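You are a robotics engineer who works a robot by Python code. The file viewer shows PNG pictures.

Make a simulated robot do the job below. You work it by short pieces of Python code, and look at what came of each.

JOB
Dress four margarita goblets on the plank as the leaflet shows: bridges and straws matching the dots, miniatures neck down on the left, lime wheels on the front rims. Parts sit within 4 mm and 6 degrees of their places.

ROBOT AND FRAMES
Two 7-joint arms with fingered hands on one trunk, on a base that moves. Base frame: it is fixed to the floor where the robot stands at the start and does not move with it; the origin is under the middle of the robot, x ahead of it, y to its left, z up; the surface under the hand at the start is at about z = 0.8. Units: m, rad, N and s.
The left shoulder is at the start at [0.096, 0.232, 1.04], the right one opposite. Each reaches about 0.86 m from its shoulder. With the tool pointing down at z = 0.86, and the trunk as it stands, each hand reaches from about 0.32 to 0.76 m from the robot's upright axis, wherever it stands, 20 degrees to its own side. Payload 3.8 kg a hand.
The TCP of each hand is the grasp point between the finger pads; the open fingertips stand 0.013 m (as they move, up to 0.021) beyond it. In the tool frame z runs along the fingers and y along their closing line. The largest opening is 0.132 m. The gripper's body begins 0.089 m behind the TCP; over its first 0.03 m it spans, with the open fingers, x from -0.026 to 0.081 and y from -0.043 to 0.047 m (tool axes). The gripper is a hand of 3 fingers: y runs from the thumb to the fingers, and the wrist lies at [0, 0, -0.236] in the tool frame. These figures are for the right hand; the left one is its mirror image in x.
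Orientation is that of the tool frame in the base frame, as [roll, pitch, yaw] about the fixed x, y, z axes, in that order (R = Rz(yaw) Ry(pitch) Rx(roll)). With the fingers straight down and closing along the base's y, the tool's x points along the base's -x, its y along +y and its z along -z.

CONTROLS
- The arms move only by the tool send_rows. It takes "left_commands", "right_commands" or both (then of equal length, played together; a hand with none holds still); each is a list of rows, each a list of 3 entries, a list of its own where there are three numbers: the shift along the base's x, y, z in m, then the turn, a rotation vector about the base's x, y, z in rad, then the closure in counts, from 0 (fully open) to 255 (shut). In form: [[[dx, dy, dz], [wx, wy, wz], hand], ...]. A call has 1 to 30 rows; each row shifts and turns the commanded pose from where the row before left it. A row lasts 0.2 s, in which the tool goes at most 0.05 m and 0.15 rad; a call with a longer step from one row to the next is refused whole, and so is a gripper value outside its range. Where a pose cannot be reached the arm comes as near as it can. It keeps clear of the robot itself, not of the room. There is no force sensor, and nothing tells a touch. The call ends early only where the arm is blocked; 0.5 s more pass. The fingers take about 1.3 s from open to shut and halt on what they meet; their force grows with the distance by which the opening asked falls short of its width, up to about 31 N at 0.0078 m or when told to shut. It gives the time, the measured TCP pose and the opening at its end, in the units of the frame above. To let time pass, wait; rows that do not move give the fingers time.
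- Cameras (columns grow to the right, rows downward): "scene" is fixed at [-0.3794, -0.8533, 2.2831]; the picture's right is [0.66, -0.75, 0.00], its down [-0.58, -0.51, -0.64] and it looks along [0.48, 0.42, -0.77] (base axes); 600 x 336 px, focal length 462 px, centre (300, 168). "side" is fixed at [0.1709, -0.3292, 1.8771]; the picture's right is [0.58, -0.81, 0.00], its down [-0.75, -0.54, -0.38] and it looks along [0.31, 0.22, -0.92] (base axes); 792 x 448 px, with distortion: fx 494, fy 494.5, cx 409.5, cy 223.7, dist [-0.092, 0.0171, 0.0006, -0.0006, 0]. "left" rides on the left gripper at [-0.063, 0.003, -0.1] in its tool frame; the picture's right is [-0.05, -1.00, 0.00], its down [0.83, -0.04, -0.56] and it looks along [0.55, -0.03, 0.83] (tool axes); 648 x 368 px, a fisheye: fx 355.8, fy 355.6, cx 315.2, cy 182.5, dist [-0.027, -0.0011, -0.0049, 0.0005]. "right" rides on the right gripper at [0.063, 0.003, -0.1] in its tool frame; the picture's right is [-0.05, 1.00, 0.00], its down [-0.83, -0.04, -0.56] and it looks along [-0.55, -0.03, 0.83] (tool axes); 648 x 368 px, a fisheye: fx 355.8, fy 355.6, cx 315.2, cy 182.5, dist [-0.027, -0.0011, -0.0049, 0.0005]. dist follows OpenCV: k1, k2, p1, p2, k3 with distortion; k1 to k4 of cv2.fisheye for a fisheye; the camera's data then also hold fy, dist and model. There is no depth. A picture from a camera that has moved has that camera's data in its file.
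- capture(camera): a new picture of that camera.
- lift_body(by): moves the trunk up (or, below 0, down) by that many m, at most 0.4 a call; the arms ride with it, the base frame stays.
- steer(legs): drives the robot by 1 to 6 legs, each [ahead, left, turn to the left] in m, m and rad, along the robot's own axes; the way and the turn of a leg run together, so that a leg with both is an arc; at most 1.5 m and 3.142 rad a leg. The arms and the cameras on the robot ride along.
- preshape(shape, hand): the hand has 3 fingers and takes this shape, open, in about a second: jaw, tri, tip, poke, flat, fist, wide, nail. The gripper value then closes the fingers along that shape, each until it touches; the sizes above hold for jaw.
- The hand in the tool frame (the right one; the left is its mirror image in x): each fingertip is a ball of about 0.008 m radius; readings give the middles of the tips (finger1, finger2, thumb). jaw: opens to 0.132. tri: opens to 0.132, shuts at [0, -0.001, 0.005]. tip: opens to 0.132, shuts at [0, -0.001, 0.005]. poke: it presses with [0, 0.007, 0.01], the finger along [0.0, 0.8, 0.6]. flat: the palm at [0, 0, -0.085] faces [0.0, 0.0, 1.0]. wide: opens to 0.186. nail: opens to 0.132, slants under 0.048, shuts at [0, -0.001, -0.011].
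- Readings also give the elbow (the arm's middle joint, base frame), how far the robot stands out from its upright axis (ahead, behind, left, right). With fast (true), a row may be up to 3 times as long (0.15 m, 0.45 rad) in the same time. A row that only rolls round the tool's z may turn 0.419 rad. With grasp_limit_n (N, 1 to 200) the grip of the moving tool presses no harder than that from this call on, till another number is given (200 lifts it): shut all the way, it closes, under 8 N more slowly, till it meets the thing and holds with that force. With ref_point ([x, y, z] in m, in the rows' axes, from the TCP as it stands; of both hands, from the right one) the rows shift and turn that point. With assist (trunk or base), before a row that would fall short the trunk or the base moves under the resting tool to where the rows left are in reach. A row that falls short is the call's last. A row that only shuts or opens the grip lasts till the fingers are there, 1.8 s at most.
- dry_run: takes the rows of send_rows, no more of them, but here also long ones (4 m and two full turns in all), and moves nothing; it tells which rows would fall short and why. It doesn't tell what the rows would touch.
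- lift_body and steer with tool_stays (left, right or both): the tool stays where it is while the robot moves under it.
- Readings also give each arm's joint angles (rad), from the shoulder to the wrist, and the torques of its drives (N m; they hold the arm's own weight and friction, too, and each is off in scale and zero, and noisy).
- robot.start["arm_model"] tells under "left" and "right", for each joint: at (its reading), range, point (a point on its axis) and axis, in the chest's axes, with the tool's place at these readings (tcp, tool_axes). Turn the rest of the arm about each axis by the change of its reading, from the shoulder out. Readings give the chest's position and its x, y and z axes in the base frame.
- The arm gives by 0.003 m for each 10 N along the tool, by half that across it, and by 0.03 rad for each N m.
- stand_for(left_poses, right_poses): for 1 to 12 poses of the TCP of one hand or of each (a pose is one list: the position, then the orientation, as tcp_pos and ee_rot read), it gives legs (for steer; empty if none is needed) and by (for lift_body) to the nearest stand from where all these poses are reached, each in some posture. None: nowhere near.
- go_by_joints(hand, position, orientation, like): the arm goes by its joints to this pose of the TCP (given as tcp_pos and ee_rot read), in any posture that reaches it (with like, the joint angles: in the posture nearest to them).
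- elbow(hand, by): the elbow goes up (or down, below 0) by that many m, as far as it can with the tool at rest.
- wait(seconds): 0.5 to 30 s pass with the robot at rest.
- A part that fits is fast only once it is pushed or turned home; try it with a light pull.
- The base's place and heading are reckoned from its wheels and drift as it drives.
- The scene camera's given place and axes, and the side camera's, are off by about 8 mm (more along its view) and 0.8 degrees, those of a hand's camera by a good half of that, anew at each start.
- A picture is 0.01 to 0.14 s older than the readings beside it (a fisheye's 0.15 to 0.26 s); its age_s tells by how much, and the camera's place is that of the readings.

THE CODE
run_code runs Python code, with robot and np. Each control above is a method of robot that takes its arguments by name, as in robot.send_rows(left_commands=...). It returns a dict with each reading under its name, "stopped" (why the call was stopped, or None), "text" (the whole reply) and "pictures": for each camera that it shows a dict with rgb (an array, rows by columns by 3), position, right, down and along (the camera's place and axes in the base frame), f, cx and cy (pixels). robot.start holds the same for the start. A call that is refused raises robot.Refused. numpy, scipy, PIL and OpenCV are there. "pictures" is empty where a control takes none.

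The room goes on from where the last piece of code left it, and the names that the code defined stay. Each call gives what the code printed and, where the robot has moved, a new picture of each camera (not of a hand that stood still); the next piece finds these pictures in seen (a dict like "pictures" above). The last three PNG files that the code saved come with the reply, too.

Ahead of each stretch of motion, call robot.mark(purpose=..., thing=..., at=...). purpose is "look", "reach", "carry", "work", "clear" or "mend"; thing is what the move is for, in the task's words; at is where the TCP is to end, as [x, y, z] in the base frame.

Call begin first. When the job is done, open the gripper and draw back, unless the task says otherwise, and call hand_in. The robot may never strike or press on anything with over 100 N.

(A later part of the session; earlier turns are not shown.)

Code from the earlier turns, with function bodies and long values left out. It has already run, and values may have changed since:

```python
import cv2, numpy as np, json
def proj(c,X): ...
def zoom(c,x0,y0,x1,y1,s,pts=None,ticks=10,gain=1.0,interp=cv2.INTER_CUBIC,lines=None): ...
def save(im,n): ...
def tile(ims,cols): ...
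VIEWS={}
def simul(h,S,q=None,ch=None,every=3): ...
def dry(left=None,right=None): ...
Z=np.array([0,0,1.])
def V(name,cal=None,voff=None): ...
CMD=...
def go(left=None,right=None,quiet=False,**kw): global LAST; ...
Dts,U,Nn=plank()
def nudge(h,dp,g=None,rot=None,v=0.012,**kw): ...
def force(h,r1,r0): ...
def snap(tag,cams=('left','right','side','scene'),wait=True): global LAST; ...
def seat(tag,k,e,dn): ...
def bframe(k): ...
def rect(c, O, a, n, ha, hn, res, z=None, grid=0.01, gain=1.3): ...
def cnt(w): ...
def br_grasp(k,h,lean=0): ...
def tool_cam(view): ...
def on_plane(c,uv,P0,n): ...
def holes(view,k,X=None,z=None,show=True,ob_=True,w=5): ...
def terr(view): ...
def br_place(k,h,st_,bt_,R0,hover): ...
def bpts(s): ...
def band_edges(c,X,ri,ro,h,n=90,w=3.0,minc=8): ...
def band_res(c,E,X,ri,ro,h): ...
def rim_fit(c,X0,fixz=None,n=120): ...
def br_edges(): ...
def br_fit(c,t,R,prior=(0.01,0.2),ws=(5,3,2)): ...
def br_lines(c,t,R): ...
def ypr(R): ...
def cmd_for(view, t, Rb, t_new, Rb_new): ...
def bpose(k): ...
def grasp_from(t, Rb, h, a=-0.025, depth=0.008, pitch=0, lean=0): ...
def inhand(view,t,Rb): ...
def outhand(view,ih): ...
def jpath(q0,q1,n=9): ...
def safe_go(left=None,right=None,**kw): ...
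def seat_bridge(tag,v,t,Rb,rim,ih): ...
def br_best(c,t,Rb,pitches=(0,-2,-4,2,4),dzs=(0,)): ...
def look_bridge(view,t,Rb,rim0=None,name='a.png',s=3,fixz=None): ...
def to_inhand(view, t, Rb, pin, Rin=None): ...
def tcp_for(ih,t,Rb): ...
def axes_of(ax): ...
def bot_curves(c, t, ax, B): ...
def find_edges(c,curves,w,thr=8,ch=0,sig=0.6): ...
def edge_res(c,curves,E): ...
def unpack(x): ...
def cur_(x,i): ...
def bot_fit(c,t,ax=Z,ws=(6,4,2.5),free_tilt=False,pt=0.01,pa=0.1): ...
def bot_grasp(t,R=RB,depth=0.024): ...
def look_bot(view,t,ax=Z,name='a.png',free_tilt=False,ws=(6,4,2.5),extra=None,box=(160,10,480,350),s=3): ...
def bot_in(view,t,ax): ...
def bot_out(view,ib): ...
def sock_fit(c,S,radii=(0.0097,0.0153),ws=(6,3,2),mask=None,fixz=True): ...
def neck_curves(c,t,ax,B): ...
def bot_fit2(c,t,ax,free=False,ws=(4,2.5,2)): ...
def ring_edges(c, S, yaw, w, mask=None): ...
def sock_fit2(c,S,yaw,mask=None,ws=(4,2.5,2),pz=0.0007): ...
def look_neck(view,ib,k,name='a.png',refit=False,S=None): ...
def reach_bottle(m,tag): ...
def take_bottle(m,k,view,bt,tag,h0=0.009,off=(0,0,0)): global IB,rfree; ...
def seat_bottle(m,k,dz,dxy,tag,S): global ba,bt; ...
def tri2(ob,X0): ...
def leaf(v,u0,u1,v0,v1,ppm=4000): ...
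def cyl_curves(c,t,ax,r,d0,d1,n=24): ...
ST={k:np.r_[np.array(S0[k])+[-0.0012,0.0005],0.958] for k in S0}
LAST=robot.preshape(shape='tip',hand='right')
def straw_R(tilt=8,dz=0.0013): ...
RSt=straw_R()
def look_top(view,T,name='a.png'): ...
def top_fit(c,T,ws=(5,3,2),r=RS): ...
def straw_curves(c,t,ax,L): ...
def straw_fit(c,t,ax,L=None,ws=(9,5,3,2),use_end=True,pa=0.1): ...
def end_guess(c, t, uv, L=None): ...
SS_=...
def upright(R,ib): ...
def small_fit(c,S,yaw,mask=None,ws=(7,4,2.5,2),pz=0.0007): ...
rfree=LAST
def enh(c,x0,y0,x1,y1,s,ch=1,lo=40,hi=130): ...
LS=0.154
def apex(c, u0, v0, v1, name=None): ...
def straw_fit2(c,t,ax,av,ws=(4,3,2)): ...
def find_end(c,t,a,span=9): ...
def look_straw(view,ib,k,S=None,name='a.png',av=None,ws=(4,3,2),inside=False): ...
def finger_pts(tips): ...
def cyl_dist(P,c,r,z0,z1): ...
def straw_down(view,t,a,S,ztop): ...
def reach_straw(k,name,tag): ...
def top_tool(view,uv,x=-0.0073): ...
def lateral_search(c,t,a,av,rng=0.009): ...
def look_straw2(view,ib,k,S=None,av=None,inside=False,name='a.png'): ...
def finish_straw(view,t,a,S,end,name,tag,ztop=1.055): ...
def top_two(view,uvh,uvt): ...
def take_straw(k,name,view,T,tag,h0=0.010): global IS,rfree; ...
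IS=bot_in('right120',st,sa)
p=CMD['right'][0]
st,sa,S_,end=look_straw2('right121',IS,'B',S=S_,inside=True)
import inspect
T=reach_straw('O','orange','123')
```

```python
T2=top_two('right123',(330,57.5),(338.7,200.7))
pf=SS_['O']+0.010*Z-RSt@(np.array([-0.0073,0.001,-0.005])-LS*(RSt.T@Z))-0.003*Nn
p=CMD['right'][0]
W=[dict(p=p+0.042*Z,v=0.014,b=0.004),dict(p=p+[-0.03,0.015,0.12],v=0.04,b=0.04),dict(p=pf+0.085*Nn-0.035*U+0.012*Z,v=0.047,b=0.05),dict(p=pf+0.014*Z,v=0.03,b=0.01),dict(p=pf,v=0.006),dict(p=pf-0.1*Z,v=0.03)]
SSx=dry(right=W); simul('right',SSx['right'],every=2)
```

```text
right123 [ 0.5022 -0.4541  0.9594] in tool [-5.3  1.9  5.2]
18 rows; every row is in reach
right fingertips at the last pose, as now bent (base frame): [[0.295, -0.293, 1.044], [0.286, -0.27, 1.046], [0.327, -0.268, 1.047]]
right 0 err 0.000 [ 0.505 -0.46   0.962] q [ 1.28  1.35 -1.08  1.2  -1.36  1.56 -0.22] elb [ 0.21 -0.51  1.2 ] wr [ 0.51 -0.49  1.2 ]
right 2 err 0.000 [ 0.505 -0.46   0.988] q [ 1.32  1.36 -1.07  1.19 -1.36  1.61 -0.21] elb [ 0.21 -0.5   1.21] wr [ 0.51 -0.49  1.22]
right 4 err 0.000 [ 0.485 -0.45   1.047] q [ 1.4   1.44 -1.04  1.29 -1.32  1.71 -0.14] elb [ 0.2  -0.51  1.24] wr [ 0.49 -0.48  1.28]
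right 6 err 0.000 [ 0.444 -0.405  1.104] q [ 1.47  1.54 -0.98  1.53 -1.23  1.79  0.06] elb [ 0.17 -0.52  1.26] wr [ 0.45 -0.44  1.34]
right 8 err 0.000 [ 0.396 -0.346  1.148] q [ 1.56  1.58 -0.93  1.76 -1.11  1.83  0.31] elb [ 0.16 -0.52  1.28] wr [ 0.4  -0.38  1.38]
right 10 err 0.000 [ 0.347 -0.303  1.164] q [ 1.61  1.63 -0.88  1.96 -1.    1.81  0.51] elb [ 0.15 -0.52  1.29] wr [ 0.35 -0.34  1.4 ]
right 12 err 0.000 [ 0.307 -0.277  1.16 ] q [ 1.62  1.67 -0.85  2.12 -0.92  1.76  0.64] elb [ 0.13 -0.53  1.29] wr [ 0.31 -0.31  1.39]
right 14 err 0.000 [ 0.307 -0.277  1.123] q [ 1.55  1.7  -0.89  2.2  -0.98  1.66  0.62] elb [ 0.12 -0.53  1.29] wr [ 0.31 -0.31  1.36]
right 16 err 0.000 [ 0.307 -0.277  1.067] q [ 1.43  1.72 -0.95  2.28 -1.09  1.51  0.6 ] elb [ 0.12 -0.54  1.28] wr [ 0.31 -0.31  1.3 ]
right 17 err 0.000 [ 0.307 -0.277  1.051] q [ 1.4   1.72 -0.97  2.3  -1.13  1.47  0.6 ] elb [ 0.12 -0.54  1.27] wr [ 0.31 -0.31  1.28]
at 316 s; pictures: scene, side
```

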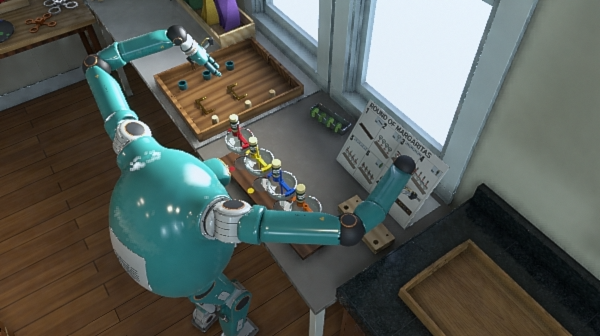

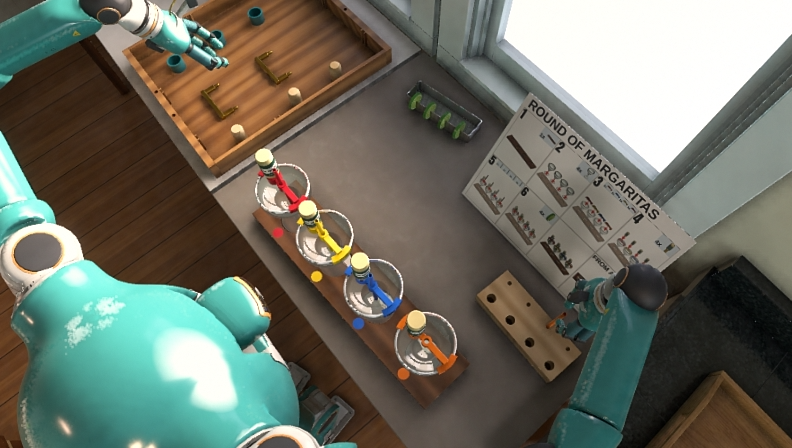

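```python
take_straw('O','orange','right123',T2,'124')
st,sa,S_,end=look_straw2('right124',IS,'O')
```

```text
right rows 1 err mm [2.1 0.3 0.7] deg [0.12 0.27 0.07]
t 317.9 stopped None chest [-0.0118, -0.0004, 1.1784] base [-0.0019, 0.0017, -0.0]
right [0.5065, -0.4603, 0.9542] [-3.122, 0.152, -1.216] open 0.0 tips [[0.0123, 0.0061, 0.0039], [-0.0115, 0.0082, 0.0061], [-0.0004, -0.0084, 0.0042]] 
   q [1.272, 1.337, -1.084, 1.176, -1.365, 1.552, -0.232] tq [13.36, 8.86, 5.74, 0.08, 0.09, 0.03, 0.0] elb [0.2156, -0.5038, 1.195]
right rows 15 err mm [0.7 0.6 0.5] deg [ 0.16 -0.02 -0.03]
t 321.2 stopped None chest [-0.0145, 0.0002, 1.1802] base [-0.0019, 0.0017, -0.0]
right [0.3075, -0.276, 1.1515] [-3.115, 0.151, -1.217] open 0.0 tips [[0.0123, 0.0061, 0.0039], [-0.0115, 0.0082, 0.0061], [-0.0006, -0.0079, 0.004]] 
   q [1.618, 1.676, -0.89, 2.14, -0.939, 1.724, 0.627] tq [7.87, 2.66, 4.64, -2.44, 0.05, -0.08, -0.04] elb [0.129, -0.5281, 1.297]
(array([0.0003, 0.0015, 0.0015]), array([ 0.001 , -0.0004,  0.0021]))
  lateral search moved the end by [3.4 1.1 0. ]
  end candidates [[(35.2, 94), (34.2, 30)], [(40.2, 8), (35.2, 62), (34.2, 22)], [(40.2, 14), (39.2, 14), (38.2, 12)]] expected 35.9
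right124 straw top [ 0.3036 -0.2694  1.1585] tilt [-1.45 -0.25] 52 0.22 end moved [ 0.2 -0.6  0. ] | sock [ 0.3066 -0.2714  0.9929] 33 0.28 | end-sock mm [ 0.86  2.66 11.6 ]
at 322 s; pictures: scene, right, side, b.png, a.png
```

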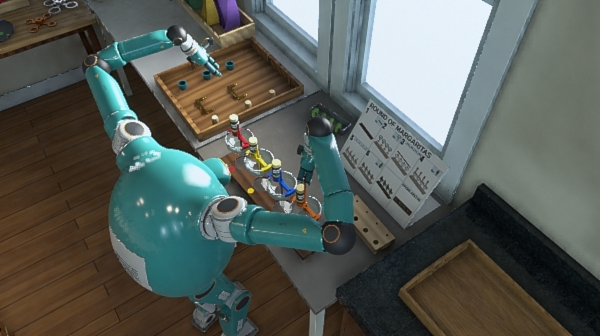

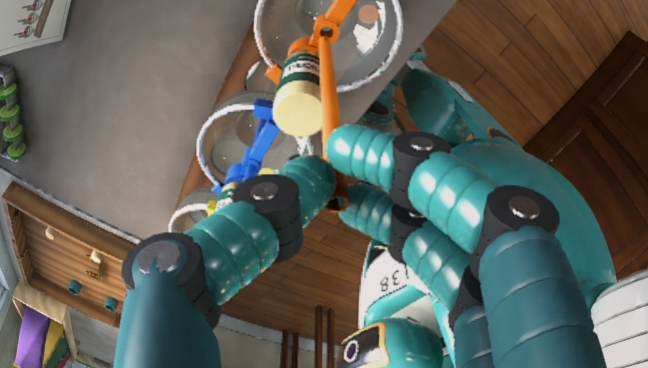

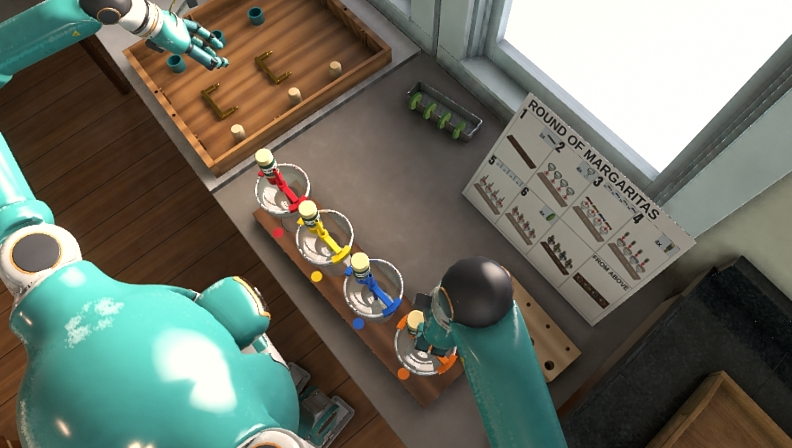

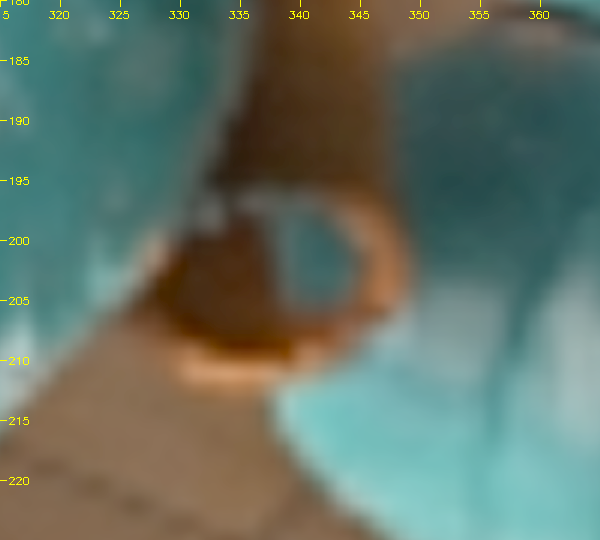

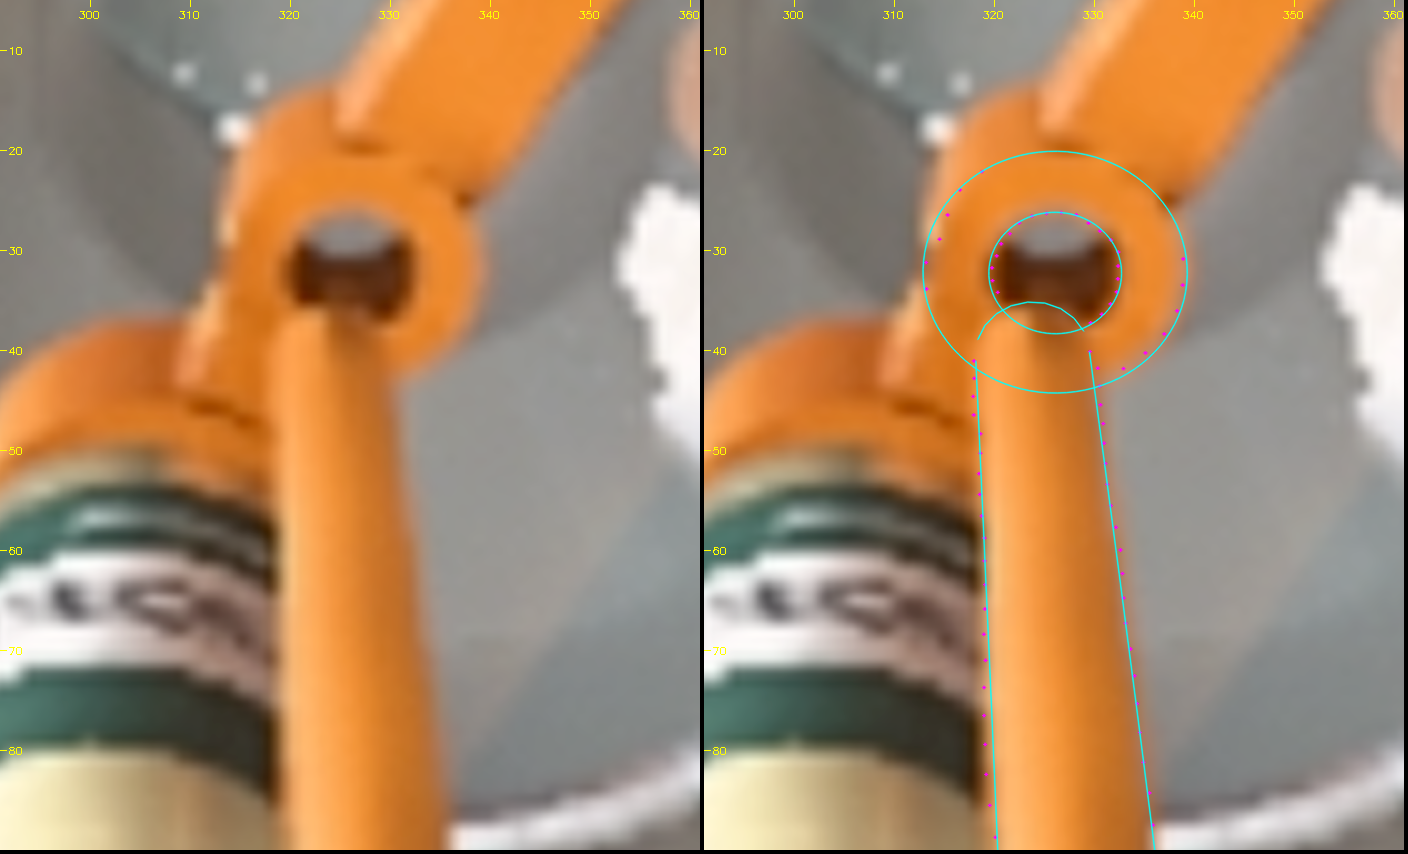

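```python
IS=bot_in('right124',st,sa)
nudge('right',[-0.0007,-0.0025,-0.0085],v=0.004,quiet=True)
snap('125',('right',)); print(terr('right125'),force('right',LAST,rfree))
st,sa,S_,end=look_straw2('right125',IS,'O')
```

```text
right rows 4 err mm [-0.5  0.8  0.2] deg [ 0.14  0.03 -0.08]
(array([ 0.0003,  0.0005, -0.0006]), array([-0.0001, -0.0006,  0.0017])) [ 0.1 -0.  -0.3]
  lateral search moved the end by [ 0.  0. -0.]
  end candidates [[(36.2, 36), (35.2, 30), (27.2, 13)], [(36.2, 29), (35.2, 25), (31.1, 14)], [(36.2, 23), (35.2, 16), (27.2, 20)]] expected 35.1
right125 straw top [ 0.3031 -0.2729  1.1479] tilt [-1.19 -0.4 ] 51 0.33 end moved [-0.4  0.6 -0. ] | sock [ 0.3071 -0.2727  0.993 ] 24 0.19 | end-sock mm [-0.75  0.89  0.93]
at 323 s; pictures: scene, right, side, a.png
```

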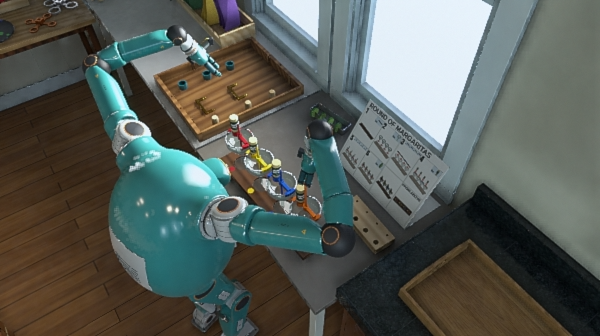

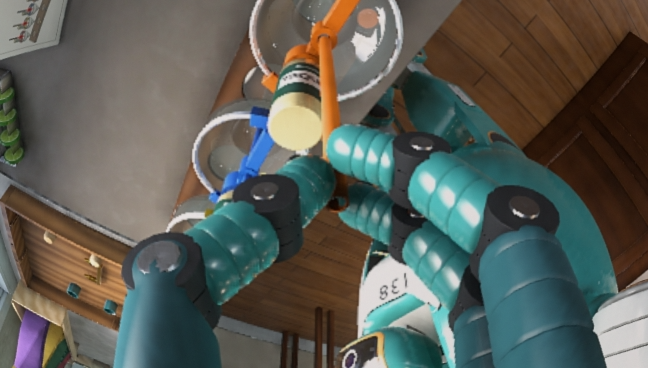

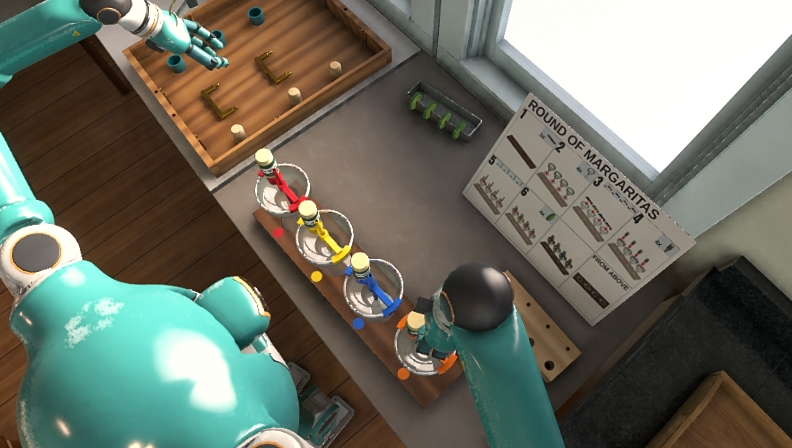

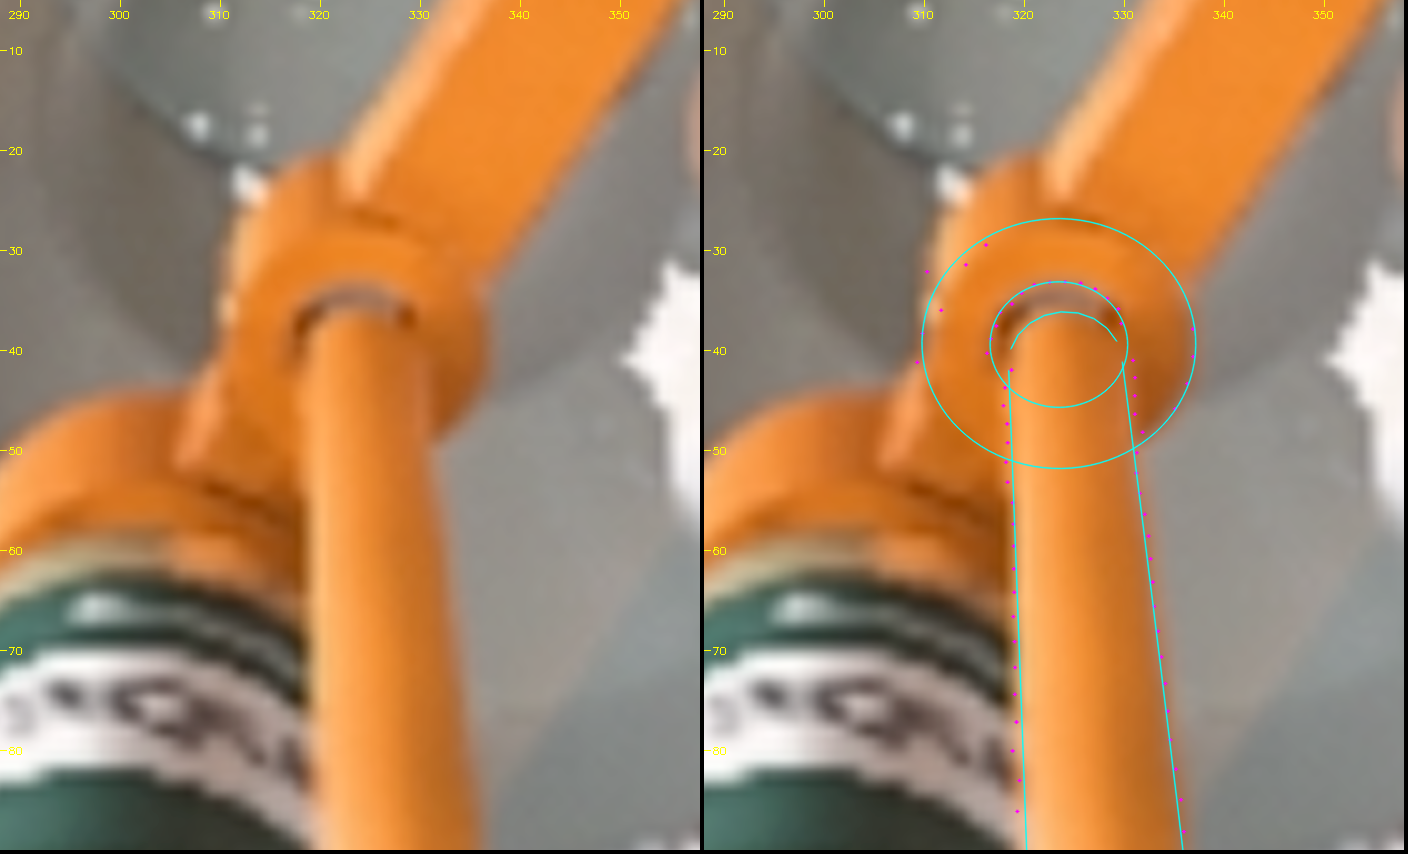

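```python
IS=bot_in('right125',st,sa)
p=CMD['right'][0]+[0.0005,-0.0008,0.0002]
go(right=[dict(p=p,v=0.0007,b=0.0002),dict(p=p-0.0055*Z,v=0.002)],quiet=True)
snap('126',('right',)); print(terr('right126'),force('right',LAST,rfree))
st,sa,S_,end=look_straw2('right126',IS,'O',inside=True)
```

```text
right rows 5 err mm [0.2 1.1 0.7] deg [0.2  0.05 0.03]
(array([-0.0001,  0.001 ,  0.0003]), array([0.0011, 0.0005, 0.0003])) [ 0.2  0.2 -0.1]
  lateral search moved the end by [ 0.  0. -0.]
right126 straw top [ 0.3033 -0.2732  1.1435] tilt [-1.1  -0.45] 49 0.30 end moved [-0. -0. -0.] | sock [ 0.306 -0.272  0.993] 23 0.38 | end-sock mm [ 0.2   0.07 -3.43]
at 325 s; pictures: scene, right, side, a.png
```

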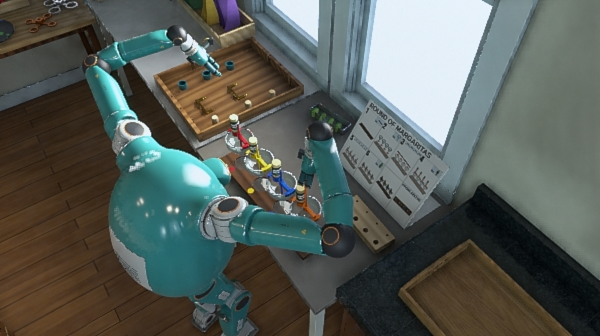

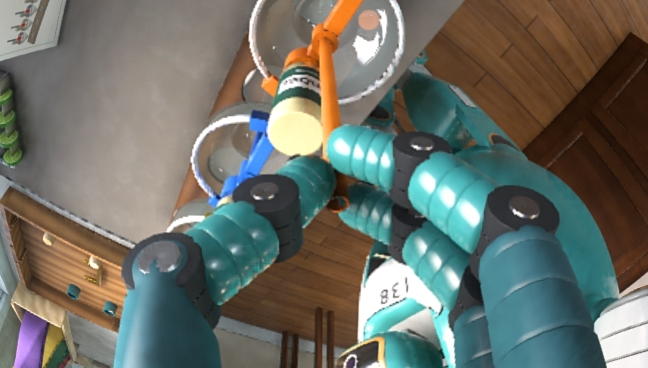

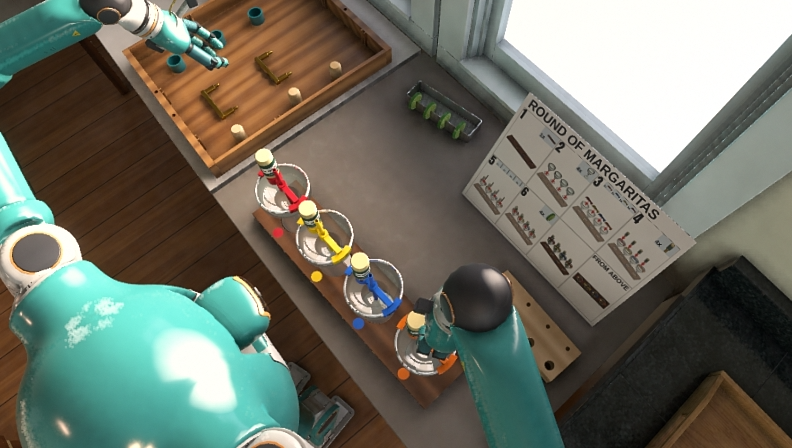

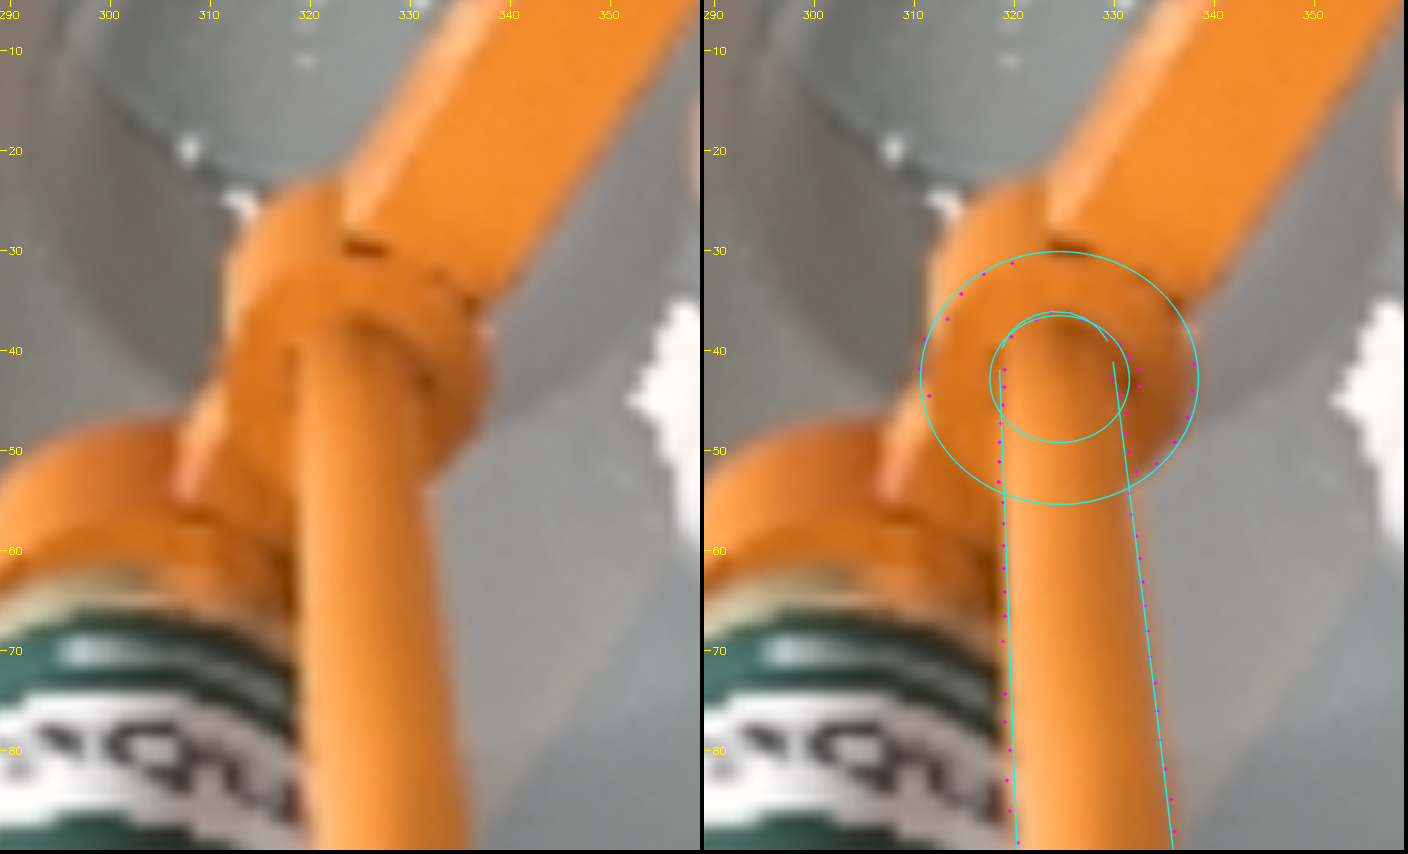

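```python
finish_straw('right126',st,sa,S_,end,'orange','127')
```

```text
right rows 10 err mm [ 2.1  1.4 -0.7] deg [-0.03 -0.03  0.04]
(array([0.0014, 0.0013, 0.0005]), array([-0.0024,  0.0008,  0.0015])) [ 0.7  0.7 -1.7]
t 329.3 stopped None chest [-0.0145, 0.0002, 1.1802] base [-0.0019, 0.0017, -0.0]
right [0.3114, -0.2776, 1.048] [-3.137, 0.147, -1.219] open 0.0195 tips [[0.0122, 0.0172, 0.0052], [-0.0113, 0.0173, 0.0052], [0.0001, -0.0194, 0.0041]] 
   q [1.395, 1.686, -0.981, 2.271, -1.136, 1.496, 0.597] tq [8.27, 5.01, 5.3, -1.35, 0.08, -0.03, 0.0] elb [0.1279, -0.5354, 1.2717]
[ 0.3077 -0.2717  1.0553]
at 330 s; pictures: scene, right, side, a.png
```

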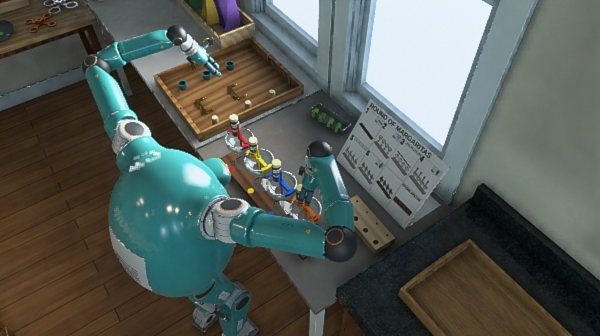

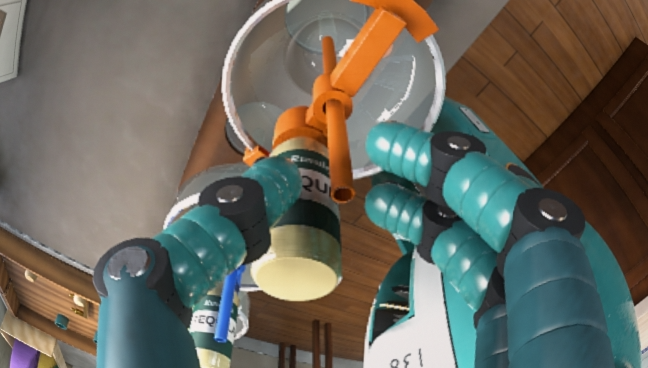

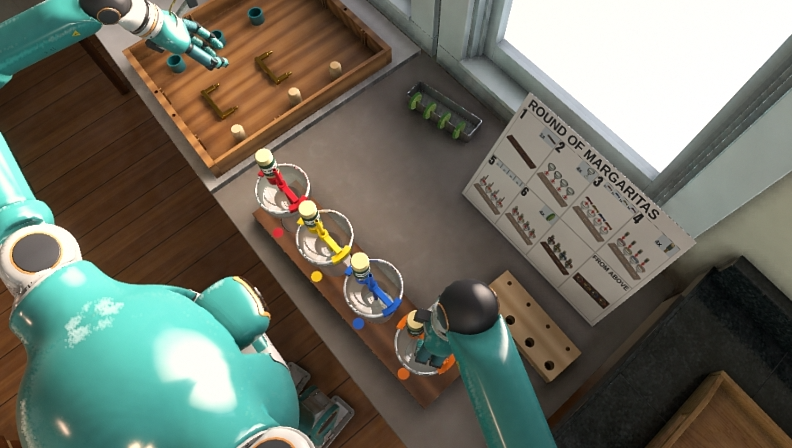

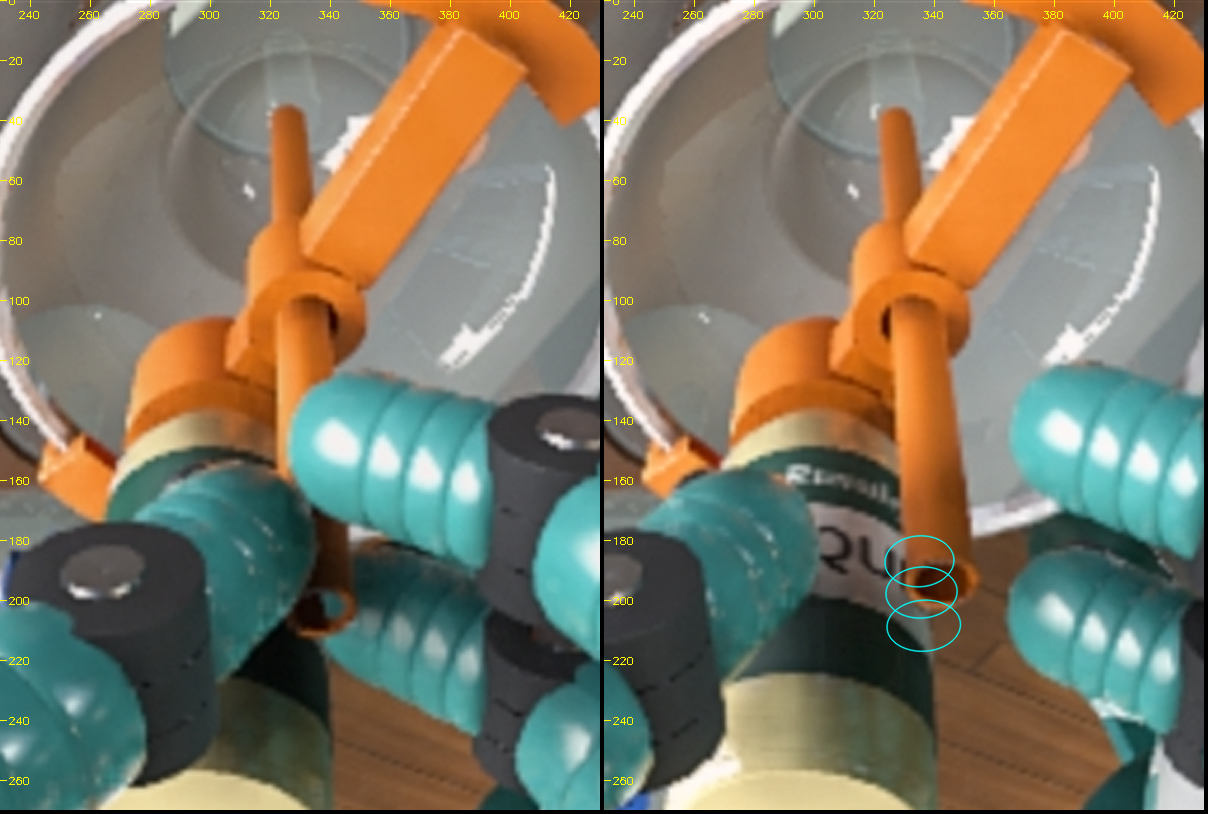

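```python
ims=[leaf(v,0.25,1.0,0.0,0.47,ppm=5000) for v in ('right66','right98','right112')]
save(tile(ims,1),'a.png'); print(ims[0].shape)
LM=np.array([0.80,0.035,0.845])
rows=[]
for v in VIEWS:
    try:
        c=V(v); uv=proj(c,LM[None])[0]; H,W_=c['rgb'].shape[:2]; dd=np.linalg.norm(c['position']-LM)
        if 10<uv[0]<W_-10 and 10<uv[1]<H-10 and (LM-c['position'])@c['along']>0: rows.append((round(dd/c['f']*1000,2),v,np.round(uv),np.round(c['position'],2)))
    except Exception as e: pass
rows.sort(key=lambda r:r[0])
for r in rows[:45]: print(r)
```

```text
(706, 1561, 3)
(np.float64(0.73), 'left16g', array([166.,  26.]), array([0.68, 0.05, 1.07]))
(np.float64(0.84), 'left16', array([184.,  43.]), array([0.68, 0.04, 1.12]))
(np.float64(1.49), 'right48', array([ 11., 221.]), array([ 0.34, -0.09,  1.08]))
(np.float64(1.49), 'right74', array([ 29., 164.]), array([0.36, 0.1 , 1.13]))
(np.float64(1.5), 'right45', array([ 17., 206.]), array([ 0.34, -0.09,  1.08]))
(np.float64(1.5), 'right46', array([ 20., 204.]), array([ 0.34, -0.09,  1.08]))
(np.float64(1.5), 'right47', array([ 13., 219.]), array([ 0.34, -0.09,  1.09]))
(np.float64(1.5), 'right73', array([ 30., 163.]), array([0.36, 0.1 , 1.13]))
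(np.float64(1.5), 'right75', array([ 27., 163.]), array([0.36, 0.1 , 1.13]))
(np.float64(1.51), 'right44', array([ 20., 198.]), array([ 0.34, -0.09,  1.09]))
(np.float64(1.53), 'right72', array([ 35., 156.]), array([0.35, 0.1 , 1.15]))
(np.float64(1.53), 'right118', array([ 62., 276.]), array([ 0.56, -0.41,  1.04]))
(np.float64(1.54), 'right70', array([ 39., 155.]), array([0.35, 0.1 , 1.16]))
(np.float64(1.54), 'right71', array([ 37., 153.]), array([0.35, 0.1 , 1.16]))
(np.float64(1.58), 'right69', array([ 43., 139.]), array([0.35, 0.11, 1.18]))
(np.float64(1.58), 'right84', array([ 94., 225.]), array([ 0.32, -0.03,  1.13]))
(np.float64(1.58), 'right85', array([ 95., 227.]), array([ 0.32, -0.03,  1.13]))
(np.float64(1.58), 'right86', array([ 94., 228.]), array([ 0.32, -0.03,  1.13]))
(np.float64(1.61), 'right42', array([ 86., 232.]), array([ 0.37, -0.22,  1.13]))
(np.float64(1.61), 'right78', array([102., 213.]), array([ 0.32, -0.04,  1.16]))
(np.float64(1.62), 'right79', array([101., 213.]), array([ 0.32, -0.03,  1.16]))
(np.float64(1.62), 'right80', array([101., 212.]), array([ 0.32, -0.03,  1.16]))
(np.float64(1.62), 'right81', array([103., 214.]), array([ 0.32, -0.04,  1.16]))
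(np.float64(1.62), 'right82', array([101., 213.]), array([ 0.32, -0.03,  1.16]))
(np.float64(1.62), 'right83', array([100., 216.]), array([ 0.32, -0.04,  1.15]))
(np.float64(1.63), 'right77', array([103., 209.]), array([ 0.32, -0.04,  1.16]))
(np.float64(1.68), 'left30', array([ 66., 325.]), array([ 0.32, -0.21,  1.1 ]))
(np.float64(1.68), 'left31', array([ 66., 325.]), array([ 0.32, -0.21,  1.1 ]))
(np.float64(1.68), 'right100', array([ 64., 292.]), array([ 0.55, -0.47,  1.04]))
(np.float64(1.69), 'left34', array([ 27., 269.]), array([ 0.31, -0.22,  1.08]))
(np.float64(1.69), 'left35', array([ 27., 269.]), array([ 0.31, -0.22,  1.08]))
(np.float64(1.69), 'left36', array([ 30., 265.]), array([ 0.31, -0.22,  1.09]))
(np.float64(1.69), 'left37', array([ 29., 269.]), array([ 0.31, -0.23,  1.08]))
(np.float64(1.69), 'right99', array([ 63., 290.]), array([ 0.55, -0.47,  1.04]))
(np.float64(1.7), 'left33', array([ 29., 267.]), array([ 0.31, -0.23,  1.09]))
(np.float64(1.71), 'left28', array([ 36., 269.]), array([ 0.31, -0.22,  1.11]))
(np.float64(1.71), 'left29', array([ 39., 266.]), array([ 0.32, -0.22,  1.12]))
(np.float64(1.71), 'left32', array([ 35., 263.]), array([ 0.31, -0.22,  1.1 ]))
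(np.float64(1.72), 'right91', array([156., 281.]), array([ 0.3 , -0.17,  1.13]))
(np.float64(1.72), 'right91r', array([156., 281.]), array([ 0.3 , -0.17,  1.13]))
(np.float64(1.73), 'right101', array([ 73., 270.]), array([ 0.55, -0.47,  1.08]))
(np.float64(1.76), 'right89', array([160., 268.]), array([ 0.3 , -0.17,  1.16]))
(np.float64(1.76), 'right90', array([160., 270.]), array([ 0.3 , -0.17,  1.16]))
(np.float64(1.77), 'right98', array([232., 325.]), array([ 0.5 , -0.47,  1.07]))
(np.float64(1.78), 'right88', array([162., 267.]), array([ 0.3 , -0.17,  1.16]))
at 330 s; pictures: none, as the robot has not moved
```

```python
save(tile([leaf(v,0.25,1.0,0.0,0.47,ppm=4500) for v in ('right66','right98')],1),'a.png')
def zat(v,X,r,s,gain=1.3,**kw):
    c=V(v); u=proj(c,np.array(X)[None])[0]; return zoom(c,int(u[0]-r),int(u[1]-r),int(u[0]+r),int(u[1]+r),s,gain=gain,**kw)
save(tile([zoom(V('left16g'),30,0,330,130,5,gain=1.3,ticks=20),zoom(V('left16'),30,0,330,130,5,gain=1.3,ticks=20)],1),'b.png')
snap('128',('side',),wait=False)
save(tile([zat(v,LM,60,5,ticks=20) for v in ('right118','right84','right42','right100','right91','side128')],3),'c.png')
```

```text
at 330 s; pictures: a.png, b.png, c.png
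```

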